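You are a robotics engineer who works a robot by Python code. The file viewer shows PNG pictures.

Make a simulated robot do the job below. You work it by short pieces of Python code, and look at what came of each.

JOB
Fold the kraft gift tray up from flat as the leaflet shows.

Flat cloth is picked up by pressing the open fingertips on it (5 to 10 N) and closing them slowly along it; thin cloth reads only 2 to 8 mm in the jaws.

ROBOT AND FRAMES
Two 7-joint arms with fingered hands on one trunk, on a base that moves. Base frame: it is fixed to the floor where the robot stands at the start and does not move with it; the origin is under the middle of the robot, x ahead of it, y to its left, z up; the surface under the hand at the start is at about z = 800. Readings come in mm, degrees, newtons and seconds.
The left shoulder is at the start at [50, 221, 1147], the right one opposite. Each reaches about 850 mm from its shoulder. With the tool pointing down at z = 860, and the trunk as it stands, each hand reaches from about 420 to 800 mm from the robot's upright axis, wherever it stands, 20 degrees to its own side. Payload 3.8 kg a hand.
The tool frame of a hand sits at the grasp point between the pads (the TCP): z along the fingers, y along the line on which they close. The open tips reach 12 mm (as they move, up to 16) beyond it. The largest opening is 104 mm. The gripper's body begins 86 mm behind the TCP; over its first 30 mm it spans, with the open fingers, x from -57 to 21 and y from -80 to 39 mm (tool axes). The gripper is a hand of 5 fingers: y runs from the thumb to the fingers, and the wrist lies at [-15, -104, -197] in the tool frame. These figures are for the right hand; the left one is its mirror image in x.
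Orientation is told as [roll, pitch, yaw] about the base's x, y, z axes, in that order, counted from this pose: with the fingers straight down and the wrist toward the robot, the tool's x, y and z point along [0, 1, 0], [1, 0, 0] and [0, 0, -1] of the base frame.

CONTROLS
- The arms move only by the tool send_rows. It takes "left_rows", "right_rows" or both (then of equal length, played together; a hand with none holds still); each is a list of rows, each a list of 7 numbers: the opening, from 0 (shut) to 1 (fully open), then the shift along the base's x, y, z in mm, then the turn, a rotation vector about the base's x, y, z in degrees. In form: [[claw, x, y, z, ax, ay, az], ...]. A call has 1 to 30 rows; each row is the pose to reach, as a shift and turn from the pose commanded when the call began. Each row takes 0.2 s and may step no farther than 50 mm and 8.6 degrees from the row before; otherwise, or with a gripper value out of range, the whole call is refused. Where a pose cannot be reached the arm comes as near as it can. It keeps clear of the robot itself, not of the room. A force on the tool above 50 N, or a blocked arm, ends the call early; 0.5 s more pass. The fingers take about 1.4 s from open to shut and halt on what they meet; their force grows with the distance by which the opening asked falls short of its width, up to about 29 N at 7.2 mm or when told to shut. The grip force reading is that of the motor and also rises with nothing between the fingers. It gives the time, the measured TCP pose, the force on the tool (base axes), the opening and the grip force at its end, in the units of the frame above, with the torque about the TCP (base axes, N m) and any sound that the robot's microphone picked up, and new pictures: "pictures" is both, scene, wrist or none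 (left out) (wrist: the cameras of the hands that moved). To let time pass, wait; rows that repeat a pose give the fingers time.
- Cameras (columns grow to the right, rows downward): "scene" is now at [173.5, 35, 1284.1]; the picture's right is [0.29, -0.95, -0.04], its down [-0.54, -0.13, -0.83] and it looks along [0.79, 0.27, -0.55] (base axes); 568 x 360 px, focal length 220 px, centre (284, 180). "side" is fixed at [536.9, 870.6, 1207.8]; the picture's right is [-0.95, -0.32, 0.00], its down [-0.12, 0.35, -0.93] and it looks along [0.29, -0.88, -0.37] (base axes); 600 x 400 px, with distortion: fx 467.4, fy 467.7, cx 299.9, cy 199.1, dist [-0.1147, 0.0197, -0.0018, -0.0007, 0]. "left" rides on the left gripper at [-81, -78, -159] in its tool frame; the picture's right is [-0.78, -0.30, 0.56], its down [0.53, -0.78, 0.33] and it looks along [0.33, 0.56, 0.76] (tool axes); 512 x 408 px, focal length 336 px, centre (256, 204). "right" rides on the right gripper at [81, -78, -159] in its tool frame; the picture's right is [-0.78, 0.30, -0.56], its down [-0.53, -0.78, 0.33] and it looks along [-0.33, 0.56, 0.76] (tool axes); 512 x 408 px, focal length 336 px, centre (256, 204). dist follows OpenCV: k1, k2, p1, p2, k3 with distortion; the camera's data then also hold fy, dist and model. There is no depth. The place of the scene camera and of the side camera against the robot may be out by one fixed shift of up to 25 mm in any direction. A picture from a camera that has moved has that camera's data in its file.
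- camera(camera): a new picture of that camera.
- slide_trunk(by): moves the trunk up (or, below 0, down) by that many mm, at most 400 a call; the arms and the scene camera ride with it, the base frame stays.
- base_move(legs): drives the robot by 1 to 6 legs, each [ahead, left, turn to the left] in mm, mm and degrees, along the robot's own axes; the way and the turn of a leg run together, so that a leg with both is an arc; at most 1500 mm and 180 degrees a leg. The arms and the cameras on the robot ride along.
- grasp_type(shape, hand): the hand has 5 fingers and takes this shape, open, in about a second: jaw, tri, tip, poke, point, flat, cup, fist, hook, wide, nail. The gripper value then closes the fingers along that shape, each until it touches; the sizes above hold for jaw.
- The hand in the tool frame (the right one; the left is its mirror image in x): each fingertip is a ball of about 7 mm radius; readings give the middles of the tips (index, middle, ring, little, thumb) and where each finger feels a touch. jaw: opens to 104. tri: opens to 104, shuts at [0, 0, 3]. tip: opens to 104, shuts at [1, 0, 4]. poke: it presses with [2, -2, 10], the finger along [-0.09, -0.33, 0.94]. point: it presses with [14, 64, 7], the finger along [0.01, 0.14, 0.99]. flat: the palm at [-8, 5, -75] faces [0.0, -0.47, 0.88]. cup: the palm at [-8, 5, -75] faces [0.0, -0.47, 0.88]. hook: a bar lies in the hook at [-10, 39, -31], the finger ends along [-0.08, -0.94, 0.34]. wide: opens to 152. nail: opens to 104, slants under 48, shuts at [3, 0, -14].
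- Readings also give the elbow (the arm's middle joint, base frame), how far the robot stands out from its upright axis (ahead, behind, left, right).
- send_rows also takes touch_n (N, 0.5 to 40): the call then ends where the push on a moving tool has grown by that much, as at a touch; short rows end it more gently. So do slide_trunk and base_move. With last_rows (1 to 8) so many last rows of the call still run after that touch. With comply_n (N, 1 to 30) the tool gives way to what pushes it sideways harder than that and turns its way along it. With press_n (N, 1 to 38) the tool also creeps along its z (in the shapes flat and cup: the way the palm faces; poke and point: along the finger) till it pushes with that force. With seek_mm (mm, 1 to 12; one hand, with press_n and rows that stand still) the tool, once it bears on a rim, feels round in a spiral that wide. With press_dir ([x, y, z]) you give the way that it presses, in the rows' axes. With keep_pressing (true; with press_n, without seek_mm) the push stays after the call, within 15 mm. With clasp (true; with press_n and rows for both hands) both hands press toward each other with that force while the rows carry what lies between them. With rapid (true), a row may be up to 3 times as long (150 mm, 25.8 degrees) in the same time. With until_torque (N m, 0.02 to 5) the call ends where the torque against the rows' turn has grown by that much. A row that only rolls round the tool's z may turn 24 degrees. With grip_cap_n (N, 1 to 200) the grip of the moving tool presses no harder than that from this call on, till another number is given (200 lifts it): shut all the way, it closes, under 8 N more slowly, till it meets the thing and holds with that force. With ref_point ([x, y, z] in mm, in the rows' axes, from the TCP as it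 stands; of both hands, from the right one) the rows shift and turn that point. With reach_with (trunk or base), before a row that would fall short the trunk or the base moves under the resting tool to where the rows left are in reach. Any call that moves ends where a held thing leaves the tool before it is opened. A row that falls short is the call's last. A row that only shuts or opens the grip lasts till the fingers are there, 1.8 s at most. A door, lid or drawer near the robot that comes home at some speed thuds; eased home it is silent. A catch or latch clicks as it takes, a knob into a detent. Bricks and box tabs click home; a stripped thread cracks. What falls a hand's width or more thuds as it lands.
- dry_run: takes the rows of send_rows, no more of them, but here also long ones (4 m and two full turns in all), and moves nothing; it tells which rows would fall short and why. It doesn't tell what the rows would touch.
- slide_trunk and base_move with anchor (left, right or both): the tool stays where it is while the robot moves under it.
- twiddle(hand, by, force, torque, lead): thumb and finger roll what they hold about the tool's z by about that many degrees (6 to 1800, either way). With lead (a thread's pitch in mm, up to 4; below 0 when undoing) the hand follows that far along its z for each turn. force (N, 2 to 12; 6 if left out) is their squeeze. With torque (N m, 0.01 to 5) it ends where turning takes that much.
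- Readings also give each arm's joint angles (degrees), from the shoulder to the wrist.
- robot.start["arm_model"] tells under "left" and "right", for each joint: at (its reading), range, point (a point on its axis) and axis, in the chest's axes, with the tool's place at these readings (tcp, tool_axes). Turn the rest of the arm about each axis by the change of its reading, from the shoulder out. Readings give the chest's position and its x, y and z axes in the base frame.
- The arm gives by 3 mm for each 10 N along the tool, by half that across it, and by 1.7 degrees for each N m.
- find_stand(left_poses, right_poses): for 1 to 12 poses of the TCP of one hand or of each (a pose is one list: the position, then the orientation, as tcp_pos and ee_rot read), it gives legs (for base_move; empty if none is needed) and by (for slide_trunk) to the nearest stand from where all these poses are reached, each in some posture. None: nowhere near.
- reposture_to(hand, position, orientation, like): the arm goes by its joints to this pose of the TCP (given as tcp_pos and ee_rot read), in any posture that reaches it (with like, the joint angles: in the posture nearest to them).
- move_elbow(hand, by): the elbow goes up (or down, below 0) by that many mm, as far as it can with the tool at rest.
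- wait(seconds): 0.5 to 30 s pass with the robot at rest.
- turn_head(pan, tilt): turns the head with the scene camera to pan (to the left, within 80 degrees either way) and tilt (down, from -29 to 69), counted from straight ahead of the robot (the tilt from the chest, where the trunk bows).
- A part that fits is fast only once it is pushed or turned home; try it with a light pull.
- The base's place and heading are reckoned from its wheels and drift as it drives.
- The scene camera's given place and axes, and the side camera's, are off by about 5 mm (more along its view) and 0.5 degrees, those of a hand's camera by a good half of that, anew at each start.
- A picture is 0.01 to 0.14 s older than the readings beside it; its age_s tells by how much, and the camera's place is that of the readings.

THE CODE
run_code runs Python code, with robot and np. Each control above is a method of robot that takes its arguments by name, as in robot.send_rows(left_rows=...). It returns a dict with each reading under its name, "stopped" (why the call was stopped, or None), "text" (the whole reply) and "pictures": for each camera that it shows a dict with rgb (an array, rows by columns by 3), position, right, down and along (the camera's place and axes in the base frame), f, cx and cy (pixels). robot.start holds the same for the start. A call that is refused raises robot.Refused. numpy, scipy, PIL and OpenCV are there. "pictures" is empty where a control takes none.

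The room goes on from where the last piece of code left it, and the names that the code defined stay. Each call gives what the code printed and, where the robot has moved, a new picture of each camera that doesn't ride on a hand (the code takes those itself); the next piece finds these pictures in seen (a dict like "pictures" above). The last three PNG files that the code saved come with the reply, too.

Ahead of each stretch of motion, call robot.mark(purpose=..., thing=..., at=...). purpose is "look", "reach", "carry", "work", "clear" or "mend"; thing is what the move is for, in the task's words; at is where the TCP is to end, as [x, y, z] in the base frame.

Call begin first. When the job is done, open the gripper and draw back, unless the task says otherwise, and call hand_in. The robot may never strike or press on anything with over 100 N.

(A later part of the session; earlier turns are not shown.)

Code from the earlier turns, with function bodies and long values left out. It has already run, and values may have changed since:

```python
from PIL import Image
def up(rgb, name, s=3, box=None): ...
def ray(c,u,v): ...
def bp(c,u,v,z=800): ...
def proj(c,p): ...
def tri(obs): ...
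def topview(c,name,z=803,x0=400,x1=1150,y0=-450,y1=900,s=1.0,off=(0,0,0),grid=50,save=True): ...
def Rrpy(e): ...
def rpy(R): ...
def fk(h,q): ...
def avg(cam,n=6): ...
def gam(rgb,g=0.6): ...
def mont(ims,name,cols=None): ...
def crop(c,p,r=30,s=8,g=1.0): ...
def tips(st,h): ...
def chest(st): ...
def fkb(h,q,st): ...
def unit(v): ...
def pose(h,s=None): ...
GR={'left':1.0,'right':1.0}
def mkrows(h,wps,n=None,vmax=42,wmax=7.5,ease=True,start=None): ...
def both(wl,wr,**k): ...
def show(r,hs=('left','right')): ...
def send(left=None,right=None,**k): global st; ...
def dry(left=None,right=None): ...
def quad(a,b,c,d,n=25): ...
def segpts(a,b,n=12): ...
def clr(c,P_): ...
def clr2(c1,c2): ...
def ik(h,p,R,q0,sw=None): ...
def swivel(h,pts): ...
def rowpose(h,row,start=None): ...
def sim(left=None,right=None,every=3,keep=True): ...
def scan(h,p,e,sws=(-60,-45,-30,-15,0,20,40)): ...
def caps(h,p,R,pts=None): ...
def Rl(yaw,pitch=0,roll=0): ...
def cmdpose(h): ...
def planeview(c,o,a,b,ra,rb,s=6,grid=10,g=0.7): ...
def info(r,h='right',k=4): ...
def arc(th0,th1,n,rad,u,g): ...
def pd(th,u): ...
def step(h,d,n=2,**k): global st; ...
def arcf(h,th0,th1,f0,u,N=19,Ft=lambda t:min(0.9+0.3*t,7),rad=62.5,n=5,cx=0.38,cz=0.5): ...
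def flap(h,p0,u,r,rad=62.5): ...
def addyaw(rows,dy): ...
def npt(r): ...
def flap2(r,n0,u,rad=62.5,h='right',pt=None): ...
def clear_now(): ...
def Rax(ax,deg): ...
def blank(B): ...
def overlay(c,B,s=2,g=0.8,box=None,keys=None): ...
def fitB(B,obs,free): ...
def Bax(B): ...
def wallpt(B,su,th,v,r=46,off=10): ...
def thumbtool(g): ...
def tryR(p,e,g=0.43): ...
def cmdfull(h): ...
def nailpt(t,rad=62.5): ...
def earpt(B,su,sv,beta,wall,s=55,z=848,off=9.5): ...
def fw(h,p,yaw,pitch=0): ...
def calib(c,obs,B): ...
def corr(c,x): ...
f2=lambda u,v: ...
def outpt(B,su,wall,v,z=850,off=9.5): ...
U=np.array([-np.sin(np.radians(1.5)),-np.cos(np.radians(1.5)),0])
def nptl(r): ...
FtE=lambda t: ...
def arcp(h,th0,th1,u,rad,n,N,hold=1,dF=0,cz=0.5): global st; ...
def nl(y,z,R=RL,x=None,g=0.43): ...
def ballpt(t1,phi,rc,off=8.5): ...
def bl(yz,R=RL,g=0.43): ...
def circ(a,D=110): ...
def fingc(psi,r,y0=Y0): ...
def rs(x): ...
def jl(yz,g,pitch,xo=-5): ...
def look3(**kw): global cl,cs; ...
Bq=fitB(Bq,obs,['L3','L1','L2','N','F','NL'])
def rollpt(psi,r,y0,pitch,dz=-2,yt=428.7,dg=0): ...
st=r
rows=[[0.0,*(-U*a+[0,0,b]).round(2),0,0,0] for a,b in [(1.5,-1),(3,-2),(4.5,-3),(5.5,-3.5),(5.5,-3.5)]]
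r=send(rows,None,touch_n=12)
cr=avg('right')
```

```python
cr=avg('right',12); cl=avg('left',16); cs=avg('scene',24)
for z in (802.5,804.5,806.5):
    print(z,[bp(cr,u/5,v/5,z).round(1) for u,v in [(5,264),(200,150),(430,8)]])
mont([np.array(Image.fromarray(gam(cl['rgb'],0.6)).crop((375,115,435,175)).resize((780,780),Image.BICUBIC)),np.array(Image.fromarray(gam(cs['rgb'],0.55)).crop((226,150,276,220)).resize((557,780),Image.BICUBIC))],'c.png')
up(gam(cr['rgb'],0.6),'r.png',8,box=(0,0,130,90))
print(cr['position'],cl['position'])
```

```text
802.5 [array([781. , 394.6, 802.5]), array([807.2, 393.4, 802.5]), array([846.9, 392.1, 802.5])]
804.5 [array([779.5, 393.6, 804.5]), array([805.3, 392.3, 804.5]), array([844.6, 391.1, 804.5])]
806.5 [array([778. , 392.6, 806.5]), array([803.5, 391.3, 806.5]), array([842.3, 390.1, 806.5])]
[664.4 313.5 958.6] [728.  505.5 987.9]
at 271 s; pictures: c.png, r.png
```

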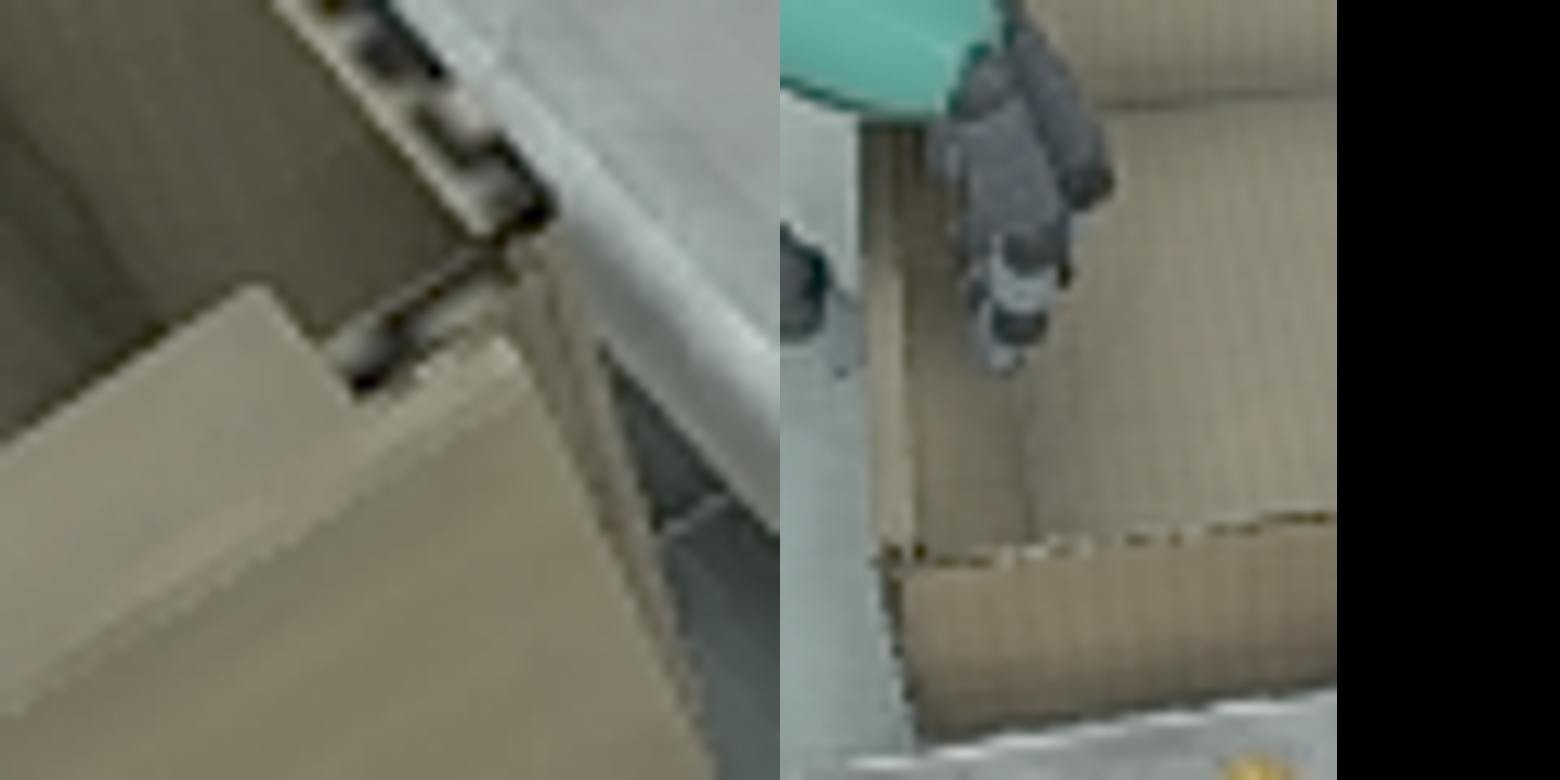

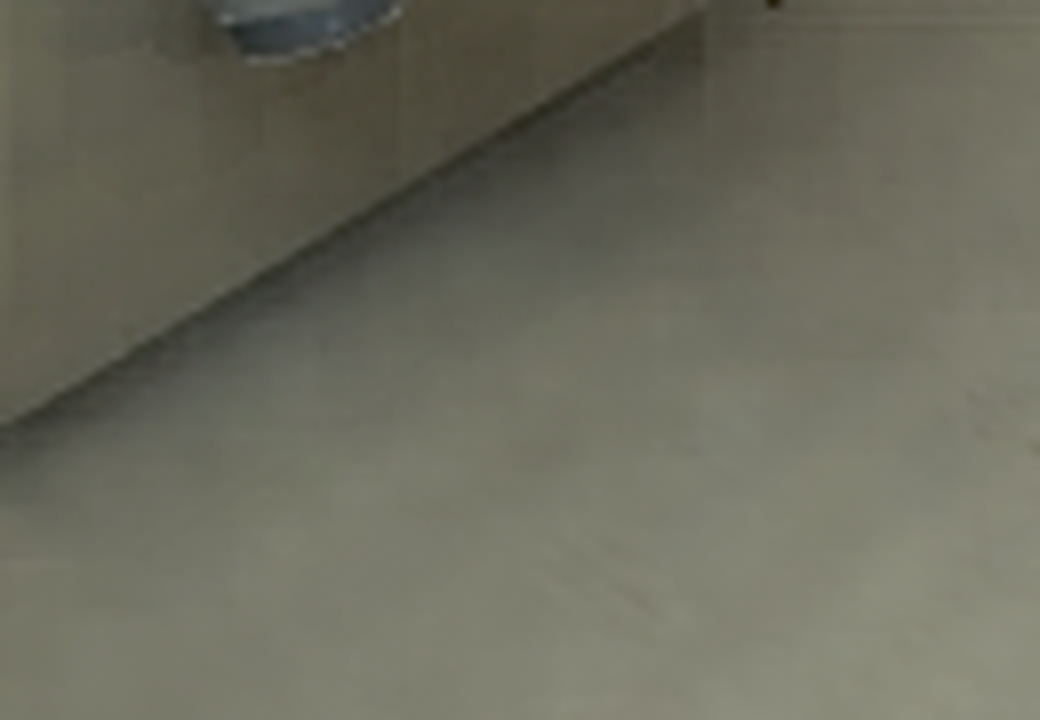

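```python
p,R=pose('left'); th_=tips(st,'left')[4]; ref=(th_-p+[0,-7,0]).round(1).tolist()
ax=np.array([1,-0.026,0])
rows=[[0.0,*(-U*a+[0,0,b]).round(2),*(ax*c).round(2)] for a,b,c in [(0,1.5,-1.5),(0.3,3,-3.5),(0.6,3.3,-5.5),(1.0,3.3,-7.5),(1.2,3.3,-9),(1.2,3.3,-9),(1.2,3.3,-9)]]
r=send(rows,None,grip_cap_n=200,ref_point=ref); print(tips(r,'left').round(1),r['left_fingertips'])
look3(L1=90,L2=88,L3=87,N=86,F=86)
cr=avg('right'); up(gam(cr['rgb'],0.7),'r.png',5,box=(0,0,200,120))
```

```text
t 272.5 stopped: None
  left [808.0, 420.2, 833.1] [0.1, -11.5, -92.0] F [0.0, -9.1, 0.6] T [0.13, 0.0, -0.28] w 19.8 ff 29.1 elb [536.4, 714.3, 1033.0]
  right [752.4, 237.0, 803.7] [0.8, -3.1, 0.4] F [0.9, 2.3, 18.7] T [0.32, -1.31, 0.1] w 96.1 ff 0.0 elb [442.1, -32.6, 1074.9]
   > left_mean force: [0.33, -7.8, 0.09]
   > left_touch: [[-5.3, 16.0, 4.0], [10.9, 16.2, 5.5], [27.1, 14.5, 1.6], [43.1, 14.0, -11.8], [0.1, -3.9, 0.7]]
   > right_mean force: [0.43, 0.8, 19.76]
   > right_still pressing with: 20
   > right_touch: [[14.8, 67.2, 4.9], -, -, -, -]
   > left joints allow a turn about the tool's z of: [20.0, -190.0]
   > stops so far: 1
[[801.4 400.1 833.5]
 [818.8 399.6 833.7]
 [834.6 399.5 837.5]
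 [850.4 403.6 848.1]
 [808.5 429.1 830.8]] [[-5.9, 20.0, 3.6], [11.5, 19.9, 3.5], [27.3, 20.2, -0.3], [43.0, 17.8, -11.6], [0.2, -9.2, 0.5]]
at 273 s; pictures: scene, side, w.png, s.png, r.png
```

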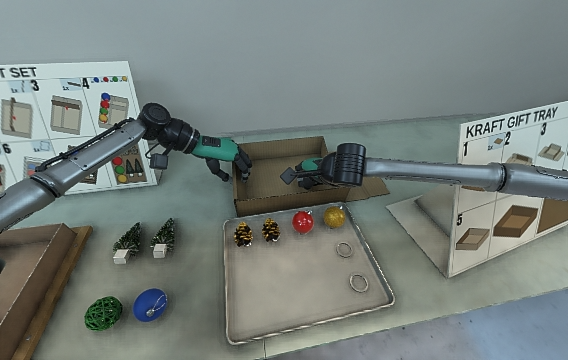

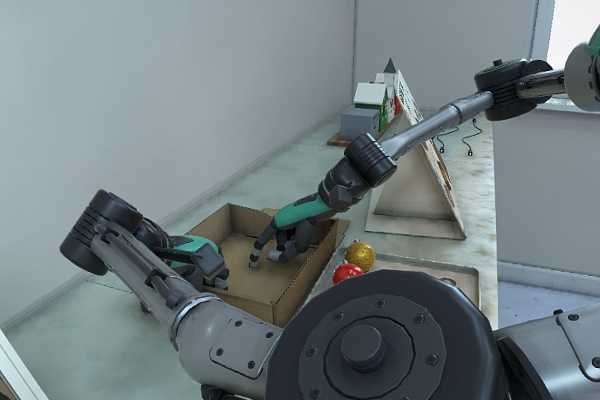

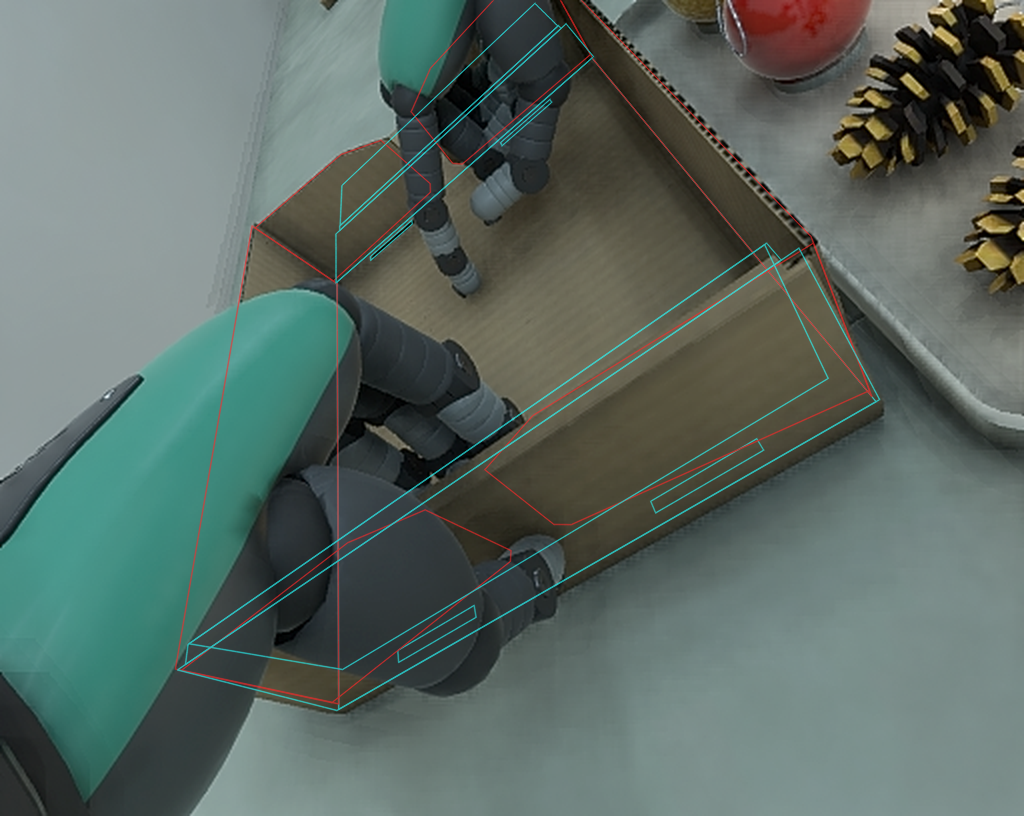

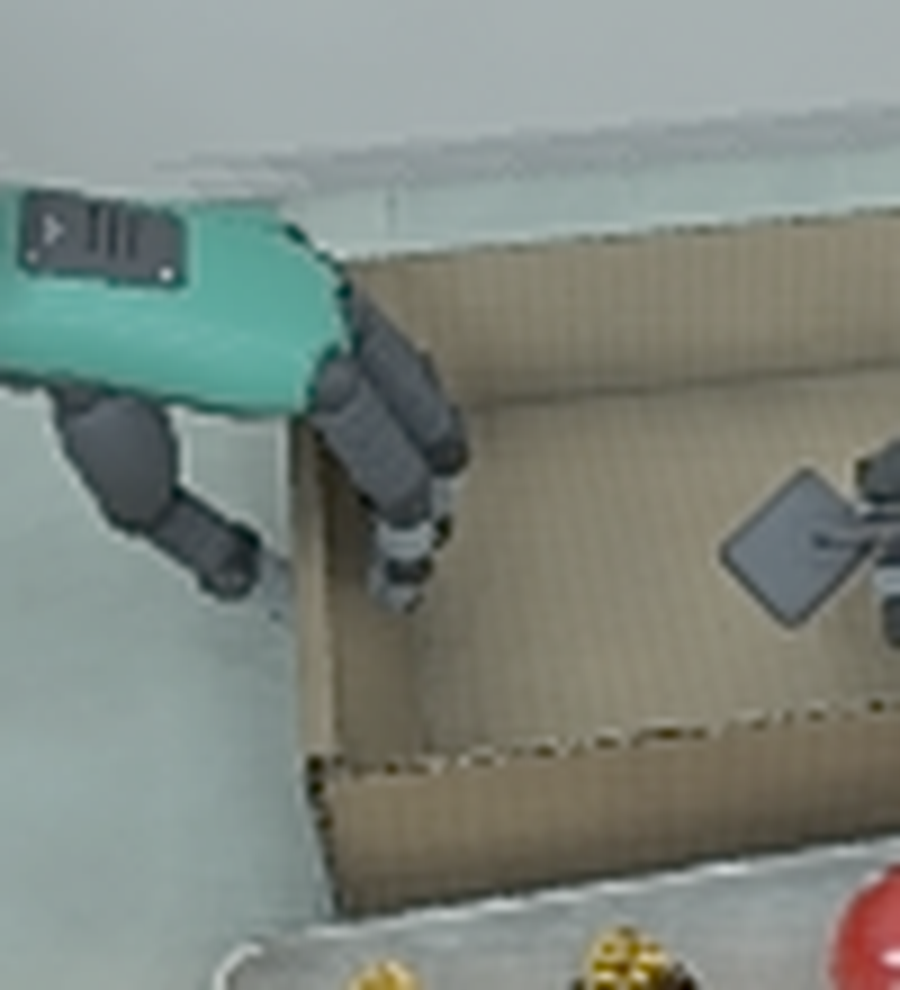

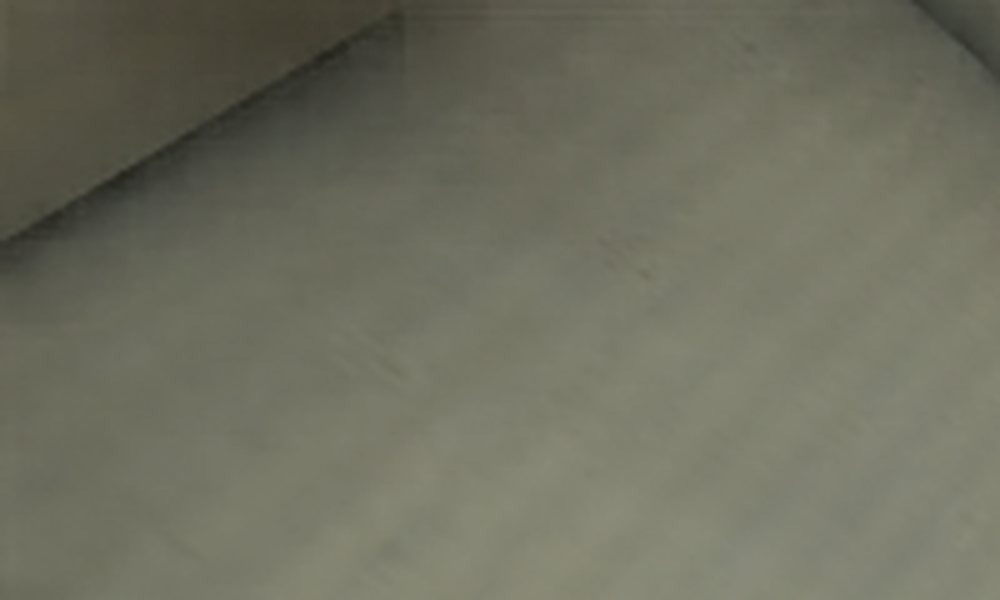

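```python
pc,Rc=cmdfull('left'); print(pc,rpy(Rc))
GR['left']=0.17
wp=[(np.array([808,414,832.]),Rrpy([0,-7,-91.5]),0.24),(np.array([808,409.5,819.]),Rrpy([0,2,-91.5]),0.26)]
lr=mkrows('left',wp,vmax=5,wmax=3,start=(pc,Rc)); print(len(lr))
r=send(lr,None); print(tips(r,'left').round(1),r['left_fingertips'])
cr=avg('right'); up(gam(cr['rgb'],0.7),'r.png',5,box=(0,0,200,120))
```

```text
[807.6 422.3 834.5] [  0.4 -11.7 -91.7]
7
t 274.4 stopped: None
  left [809.1, 411.1, 818.7] [0.0, 1.8, -91.5] F [1.0, 2.9, 3.0] T [-0.01, 0.03, -0.04] w 27.5 ff 8.0 elb [551.9, 679.7, 1052.8]
  right [751.4, 237.5, 803.8] [0.7, -3.1, 0.3] F [1.1, 0.1, 19.6] T [0.29, -1.26, 0.03] w 96.1 ff 0.1 elb [442.1, -32.6, 1074.9]
   > left_touch: [[-6.0, 15.7, 5.6], [10.9, 16.1, 5.1], [28.1, 15.7, 2.2], -, [-0.2, -10.8, 3.1]]
   > right_still pressing with: 20
   > right_touch: [[14.7, 67.0, 4.7], -, -, -, -]
   > left joints allow a turn about the tool's z of: [20.0, -170.0]
   > stops so far: 1
[[802.5 392.  814.7]
 [818.9 390.3 814.5]
 [835.9 390.2 818.4]
 [850.7 389.3 830.2]
 [809.4 426.8 817. ]] [[-6.1, 19.4, 3.4], [10.3, 20.7, 3.6], [27.3, 20.2, -0.3], [42.2, 20.3, -12.1], [-0.1, -15.6, 2.2]]
at 274 s; pictures: scene, side, r.png
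```

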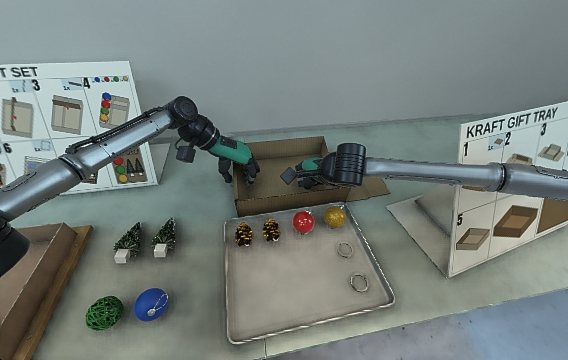

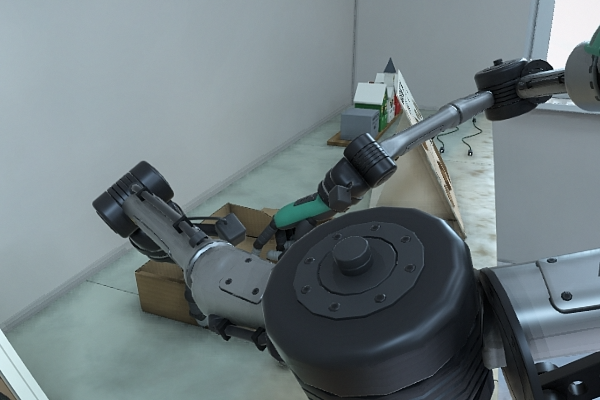

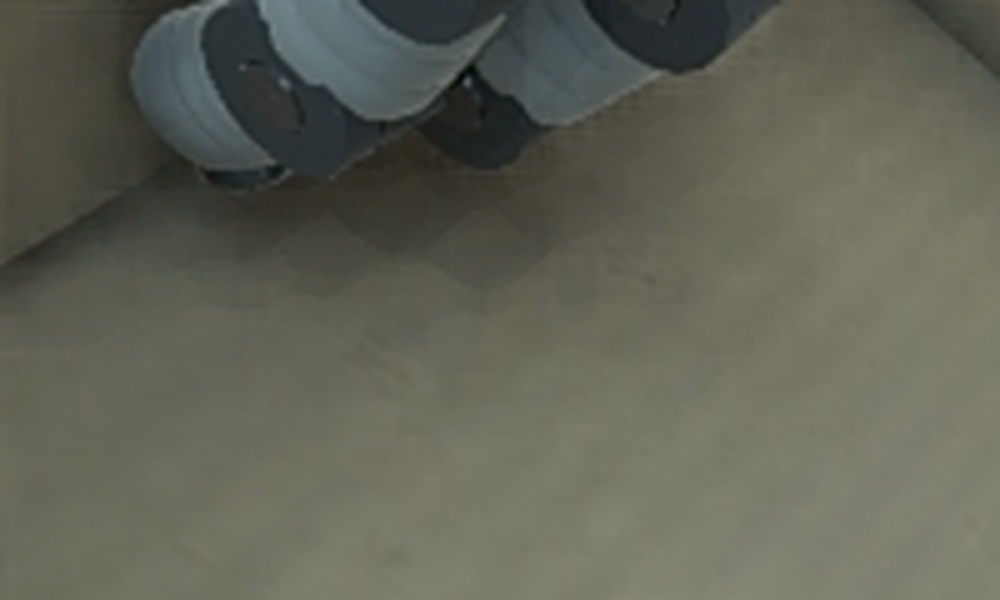

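```python
p,R=pose('left'); ref=(tips(st,'left')[4]-p+[0,-7,0]).round(1).tolist()
rows=[[0.0,*(-U*a+[0,0,b]).round(2),*(ax*c).round(2)] for a,b,c in [(1.5,1,-1),(3,1.8,-2.5),(4.5,2,-4),(5.5,2,-5.5),(6.5,2,-7),(7,2,-8),(7,2,-8),(7,2,-8)]]
r=send(rows,None,ref_point=ref); print(tips(r,'left').round(1),r['left_fingertips'])
look3(L1=90,L2=88,L3=87,N=86,F=86)
cr=avg('right'); up(gam(cr['rgb'],0.7),'r.png',5,box=(0,0,200,120))
```

```text
t 276.4 stopped: None
  left [809.4, 420.1, 816.9] [-0.4, -5.8, -91.5] F [0.0, 6.7, 0.7] T [0.03, 0.03, -0.08] w 13.9 ff 29.1 elb [543.0, 698.7, 1035.6]
  right [753.7, 236.1, 803.2] [0.7, -3.1, 0.1] F [-1.4, -1.7, 20.5] T [0.33, -1.34, -0.04] w 96.1 ff 0.1 elb [442.1, -32.6, 1074.9]
   > left_mean force: [0.99, 6.14, 0.13]
   > left_touch: [[-4.9, 8.2, 1.8], [12.0, 8.0, 1.9], [27.4, 9.2, -1.5], [42.9, 10.2, -13.4], [-0.3, -0.7, -0.1]]
   > right_mean force: [-0.97, -0.78, 20.39]
   > right_still pressing with: 20
   > right_touch: [[15.0, 66.0, 5.7], -, -, -, -]
   > left joints allow a turn about the tool's z of: [20.0, -180.0]
   > stops so far: 1
[[803.1 407.6 816. ]
 [820.4 405.9 816.2]
 [837.4 405.4 819.1]
 [851.7 405.1 830.6]
 [809.5 425.8 816.2]] [[-6.0, 12.5, 2.2], [11.4, 13.8, 2.0], [28.4, 14.1, -1.0], [42.6, 15.2, -12.5], [0.0, -5.7, 0.1]]
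at 276 s; pictures: scene, side, w.png, s.png, r.png
```

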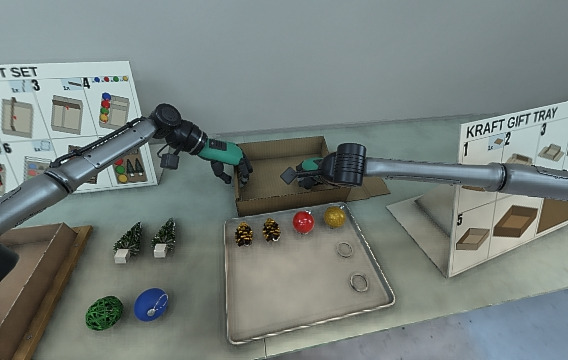

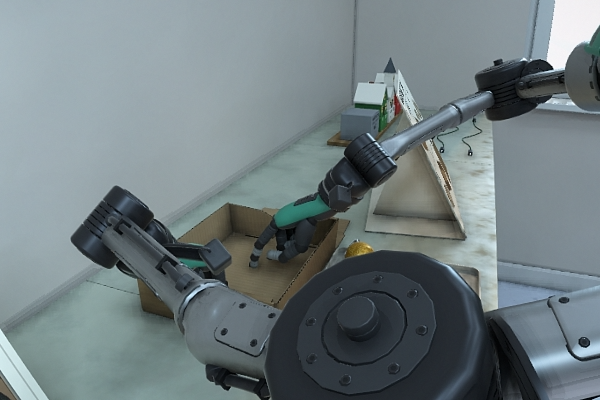

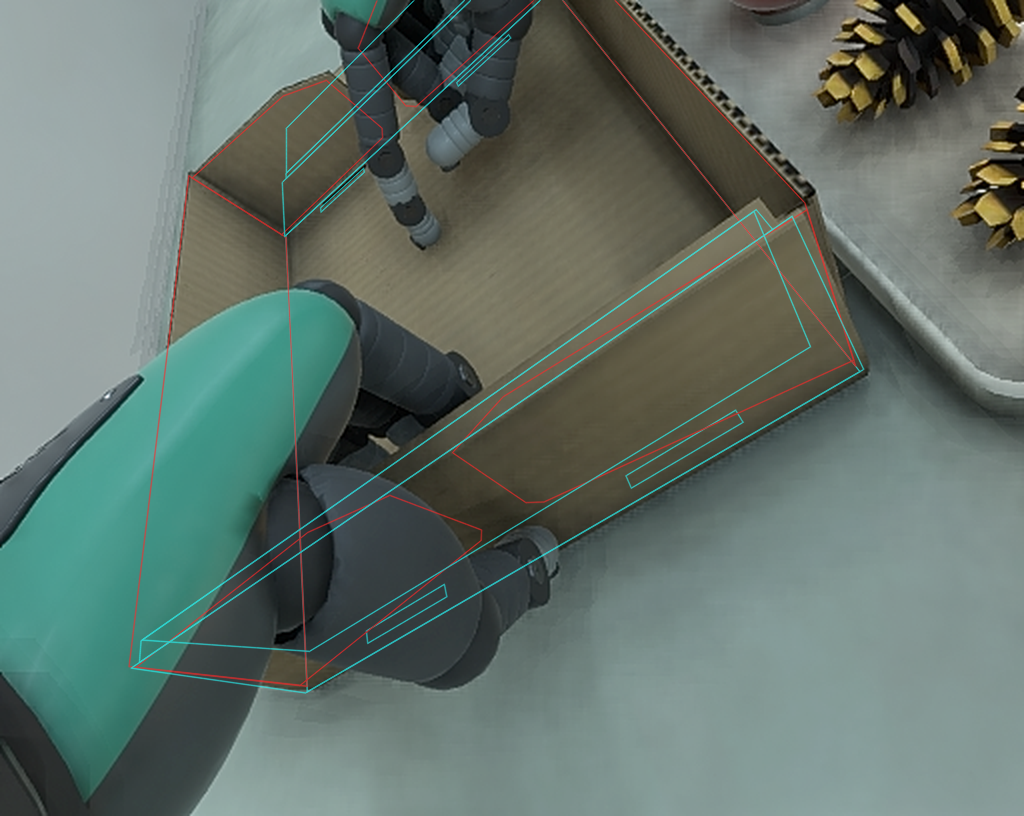

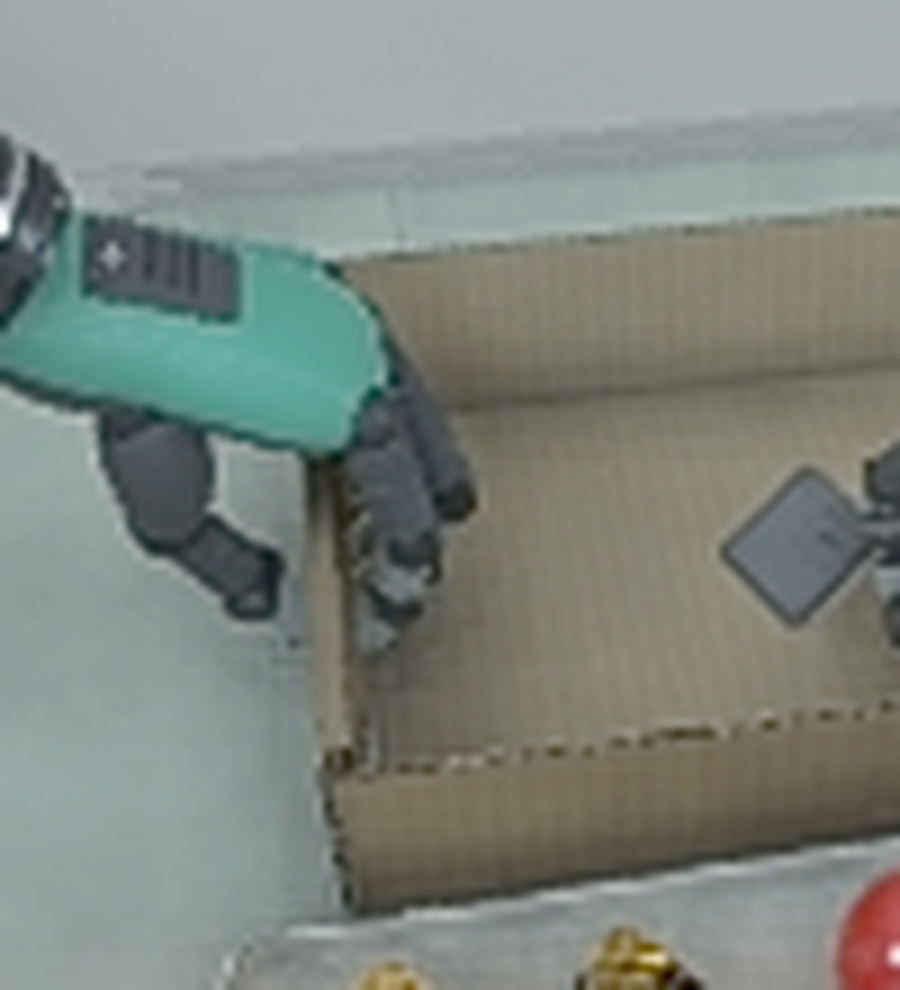

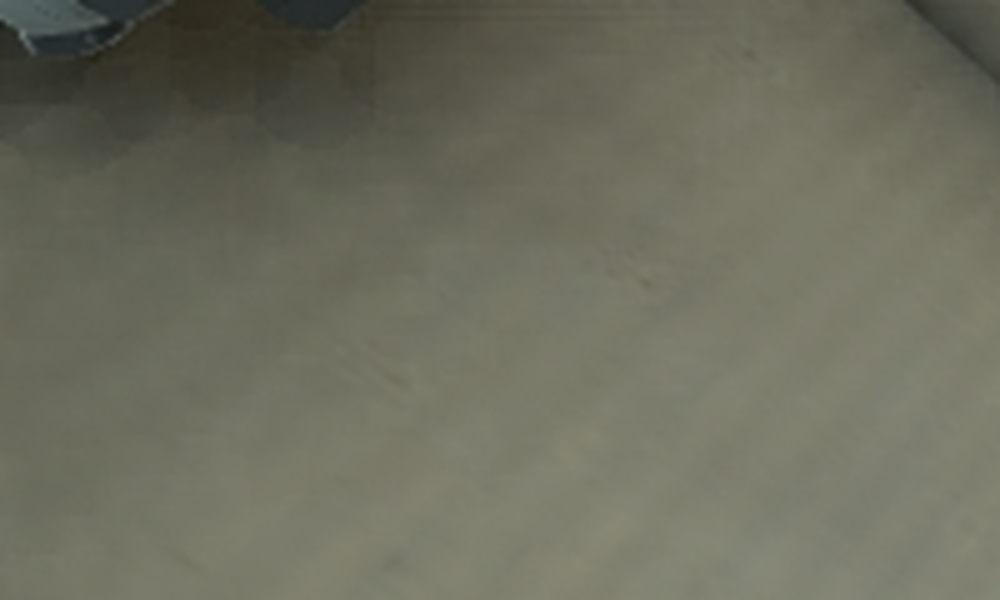

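```python
print(r['text']); print([k for k in r.keys()])
cs=avg('scene',40); cl=avg('left',12)
a=np.array(Image.fromarray(gam(cs['rgb'],0.5)).crop((228,175,258,220)).resize((600,900),Image.BICUBIC))
b=np.array(Image.fromarray(gam(cl['rgb'],0.6)).crop((360,80,420,140)).resize((900,900),Image.BICUBIC))
mont([a,b],'c.png')
```

```text
time: 276.4
left_tcp_pos: [809.4, 420.1, 816.9]
left_ee_rot: [-0.4, -5.8, -91.5]
left_force: [0.0, 6.7, 0.7]
left_mean force: [0.99, 6.14, 0.13]
left_wrist_torque: [0.03, 0.03, -0.08]
left_grip_width: 13.9
left_finger_force: 29.1
left_shape: jaw
left_fingertips: [[-6.0, 12.5, 2.2], [11.4, 13.8, 2.0], [28.4, 14.1, -1.0], [42.6, 15.2, -12.5], [0.0, -5.7, 0.1]]
left_touch: [[-4.9, 8.2, 1.8], [12.0, 8.0, 1.9], [27.4, 9.2, -1.5], [42.9, 10.2, -13.4], [-0.3, -0.7, -0.1]]
left_joint angles: [73.4, 16.3, -69.1, 53.4, 102.5, -66.5, -67.9]
left_elbow: [543.0, 698.7, 1035.6]
right_tcp_pos: [753.7, 236.1, 803.2]
right_ee_rot: [0.7, -3.1, 0.1]
right_force: [-1.4, -1.7, 20.5]
right_mean force: [-0.97, -0.78, 20.39]
right_still pressing with: 20
right_wrist_torque: [0.33, -1.34, -0.04]
right_grip_width: 96.1
right_finger_force: 0.1
right_shape: point
right_fingertips: [[14.1, 61.5, -0.4], [-9.3, -6.8, -58.0], [-24.7, -9.6, -62.6], [-37.2, -9.8, -68.2], [16.5, 31.3, -26.6]]
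right_touch: [[15.0, 66.0, 5.7], -, -, -, -]
right_joint angles: [73.3, 58.6, -88.1, 113.2, -148.2, 58.8, -108.1]
right_elbow: [442.1, -32.6, 1074.9]
left joints allow a turn about the tool's z of: [20.0, -180.0]
trunk travel left (down, up): [-226.0, 230.0]
robot x, y, heading: [226.4, 417.5, 0.6]
stands out: [650.0, 359.0, 355.0, 521.0]
chest position: [235.9, 423.0, 1152.5]
chest axes: [[0.9904, 0.0054, -0.1378], [-0.0056, 1.0, -0.0012], [0.1378, 0.002, 0.9905]]
head pan, tilt: [-13.9, 38.0]
stops so far: 1
['stopped', 'text', 'time', 'left_tcp_pos', 'left_ee_rot', 'left_force', 'left_mean force', 'left_wrist_torque', 'left_grip_width', 'left_finger_force', 'left_shape', 'left_fingertips', 'left_touch', 'left_joint angles', 'left_elbow', 'right_tcp_pos', 'right_ee_rot', 'right_force', 'right_mean force', 'right_still pressing with', 'right_wrist_torque', 'right_grip_width', 'right_finger_force', 'right_shape', 'right_fingertips', 'right_touch', 'right_joint angles', 'right_elbow', "left joints allow a turn about the tool's z of", 'trunk travel left (down, up)', 'robot x, y, heading', 'stands out', 'chest position', 'chest axes', 'head pan, tilt', 'stops so far', 'pictures']
at 276 s; pictures: c.png
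```

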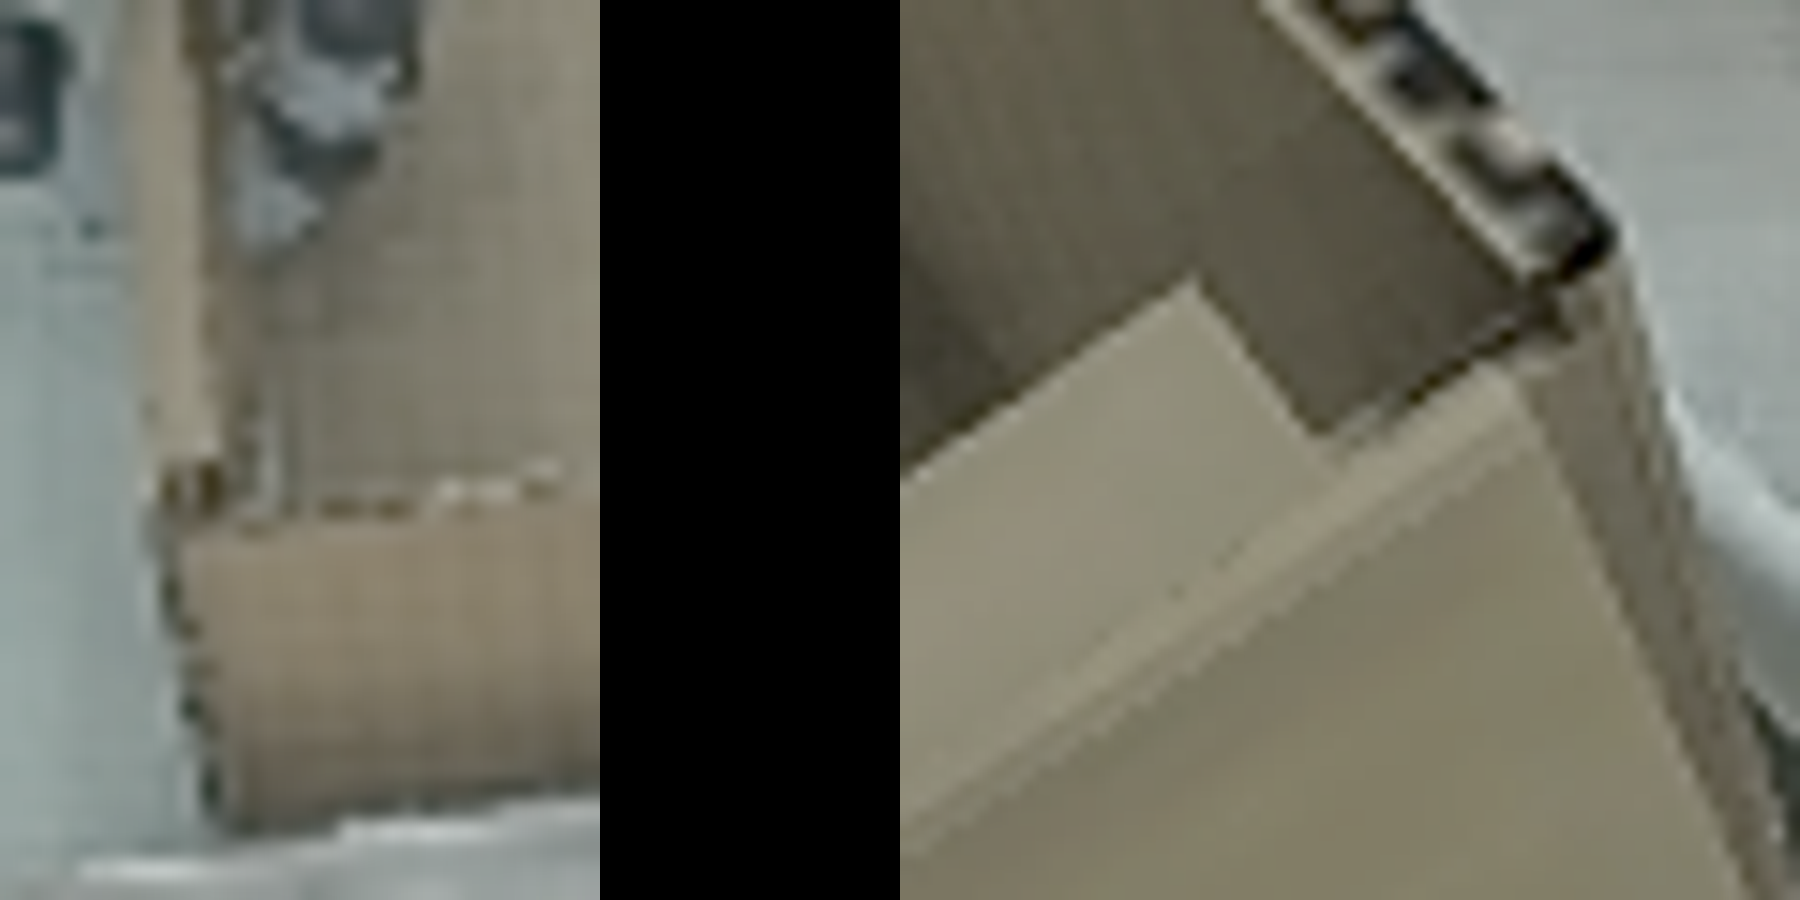

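```python
p,R=pose('left'); ref=(tips(st,'left')[4]-p+[0,-5,0]).round(1).tolist()
rows=[[0.0,*(-U*a+[0,0,b]).round(2),*(ax*c).round(2)] for a,b,c in [(1.2,-0.5,2),(2.2,-1,5),(2.5,-2,8),(2.5,-3,11),(2.5,-4,14),(2.5,-4,16),(2.5,-4,16)]]
r=send(rows,None,ref_point=ref); print(tips(r,'left').round(1),r['left_fingertips'])
look3(L1=90,L2=88,L3=92,N=86,F=86)
```

```text
t 278.0 stopped: None
  left [809.0, 419.1, 817.7] [0.1, 9.5, -91.6] F [-0.7, 1.9, 5.1] T [-0.15, 0.03, -0.06] w 13.4 ff 28.6 elb [556.5, 670.7, 1064.7]
  right [752.2, 236.9, 803.2] [0.7, -3.1, 0.2] F [-0.6, 0.0, 20.1] T [0.28, -1.29, -0.04] w 0.3 ff 0.1 elb [442.0, -33.4, 1073.9]
   > left_touch: [[-5.2, 7.3, 3.3], [11.3, 8.2, 2.5], [28.1, 8.4, -0.5], -, [0.7, -1.5, 0.0]]
   > right_still pressing with: 20
   > right_touch: [[14.7, 67.0, 5.2], -, -, -, -]
   > left joints allow a turn about the tool's z of: [20.0, -160.0]
   > stops so far: 1
[[802.7 407.3 813.5]
 [820.  405.5 813.5]
 [836.9 405.3 816.2]
 [850.4 404.3 827.2]
 [809.5 425.9 818.7]] [[-6.0, 12.5, 2.2], [11.4, 13.8, 2.0], [28.3, 13.1, -0.6], [41.8, 11.9, -11.6], [0.3, -6.9, 0.1]]
at 278 s; pictures: scene, side, w.png, s.png
```

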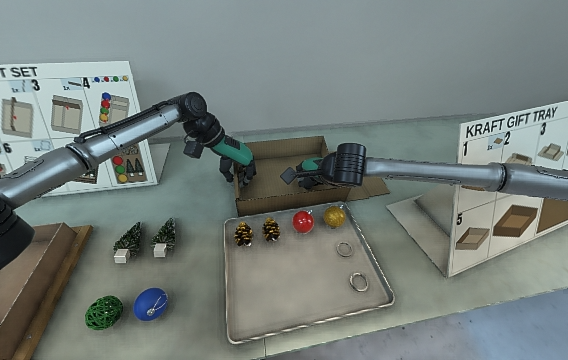

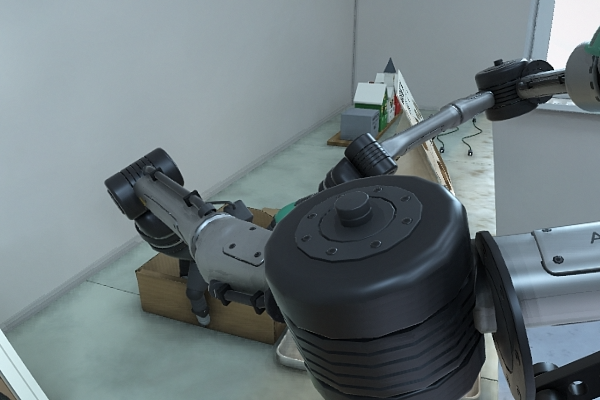

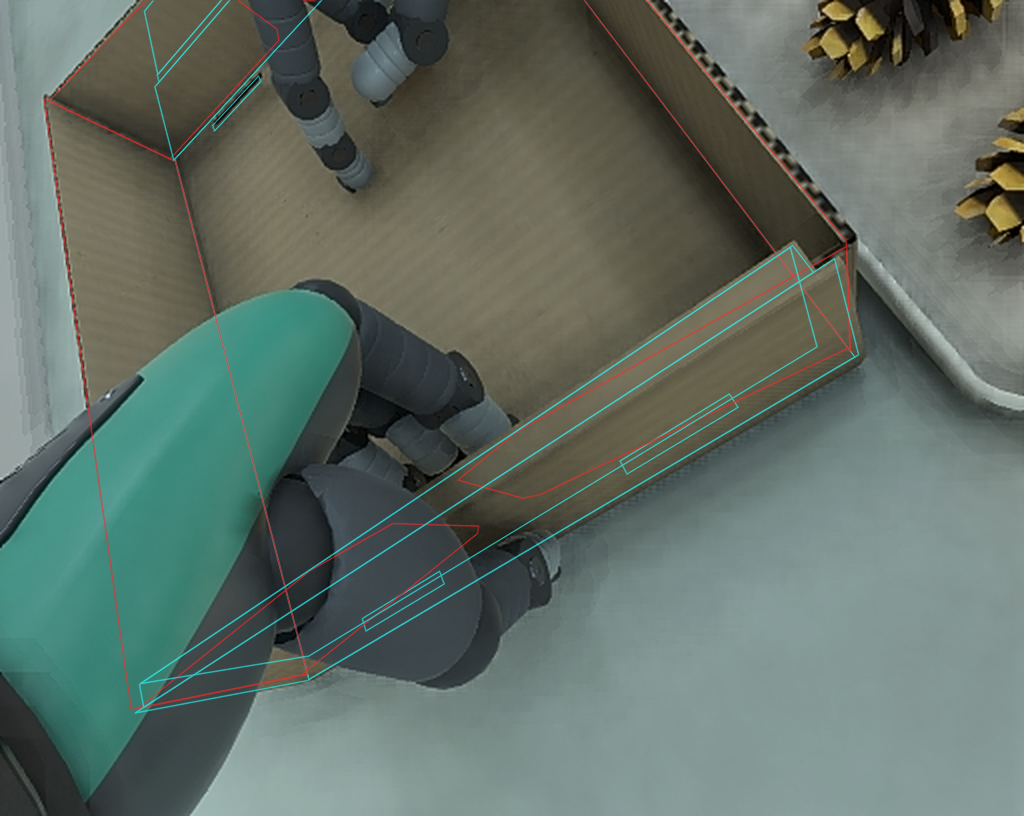

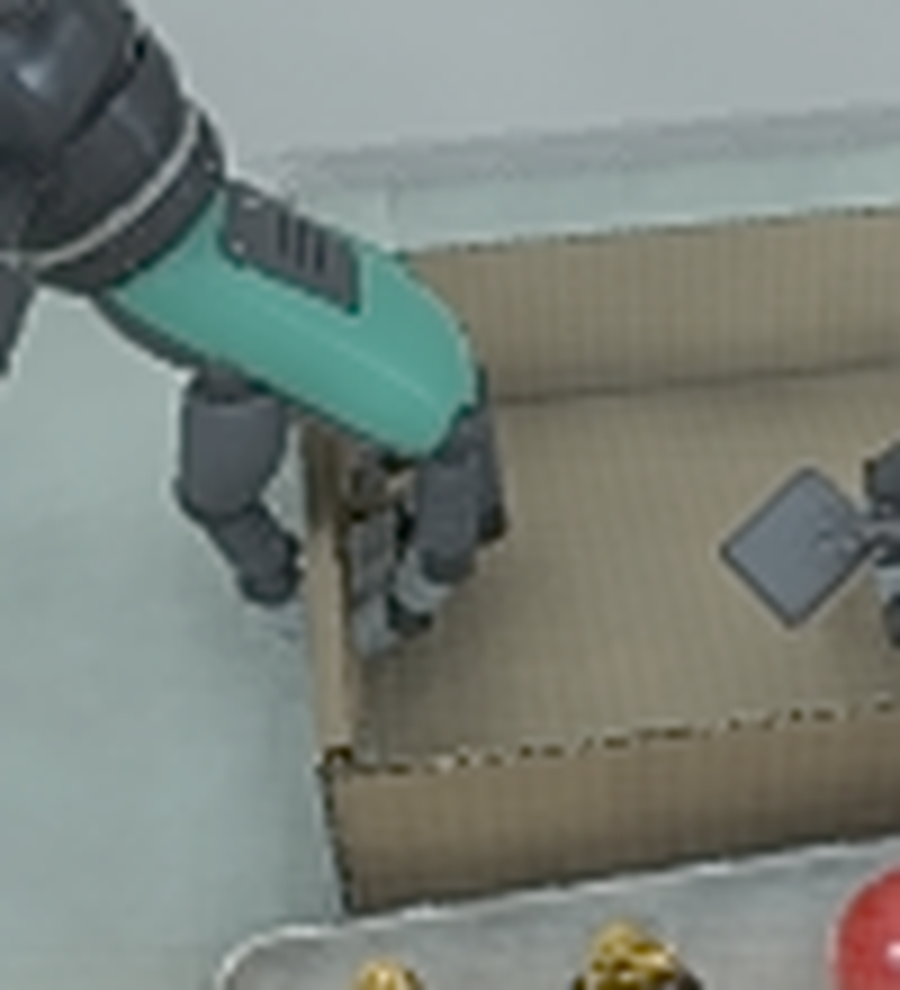

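```python
GR['left']=0.0
rows=[[g,0,dy,dz,0,0,0] for g,dy,dz in [(0.06,0,0.5),(0.11,0,1),(0.15,-0.3,1.5),(0.16,-0.6,2),(0.16,-0.6,2)]]
r=send(rows,None); print(tips(r,'left').round(1),r['left_fingertips'])
look3(L1=90,L2=88,L3=92,N=86,F=86)
cs=avg('scene',30); cl=avg('left',12)
a=np.array(Image.fromarray(gam(cs['rgb'],0.5)).crop((228,175,258,220)).resize((600,900),Image.BICUBIC))
b=np.array(Image.fromarray(gam(cl['rgb'],0.6)).crop((380,100,440,160)).resize((900,900),Image.BICUBIC))
mont([a,b],'c.png')
```

```text
t 281.1 stopped: None
  left [810.1, 418.5, 820.3] [0.1, 9.7, -91.4] F [0.5, -0.4, -0.6] T [-0.01, 0.0, 0.01] w 14.9 ff 0.0 elb [558.8, 669.4, 1067.5]
  right [752.0, 237.3, 804.2] [0.7, -3.3, 0.2] F [-0.6, -0.6, 20.7] T [0.34, -1.37, -0.09] w 95.9 ff 0.2 elb [442.0, -33.4, 1073.9]
   > right_still pressing with: 20
   > right_touch: [[14.0, 65.7, 4.7], -, -, -, -]
   > left joints allow a turn about the tool's z of: [20.0, -160.0]
   > heard: click, click
   > stops so far: 1
[[803.7 404.4 814. ]
 [820.6 403.5 814.1]
 [836.9 401.9 817.4]
 [852.8 398.9 829.1]
 [810.6 432.3 820.2]] [[-6.1, 15.1, 3.8], [10.9, 15.6, 3.6], [27.2, 16.2, 0.2], [43.2, 16.8, -11.7], [0.2, -13.6, 2.4]]
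at 281 s; pictures: scene, side, w.png, s.png, c.png
```

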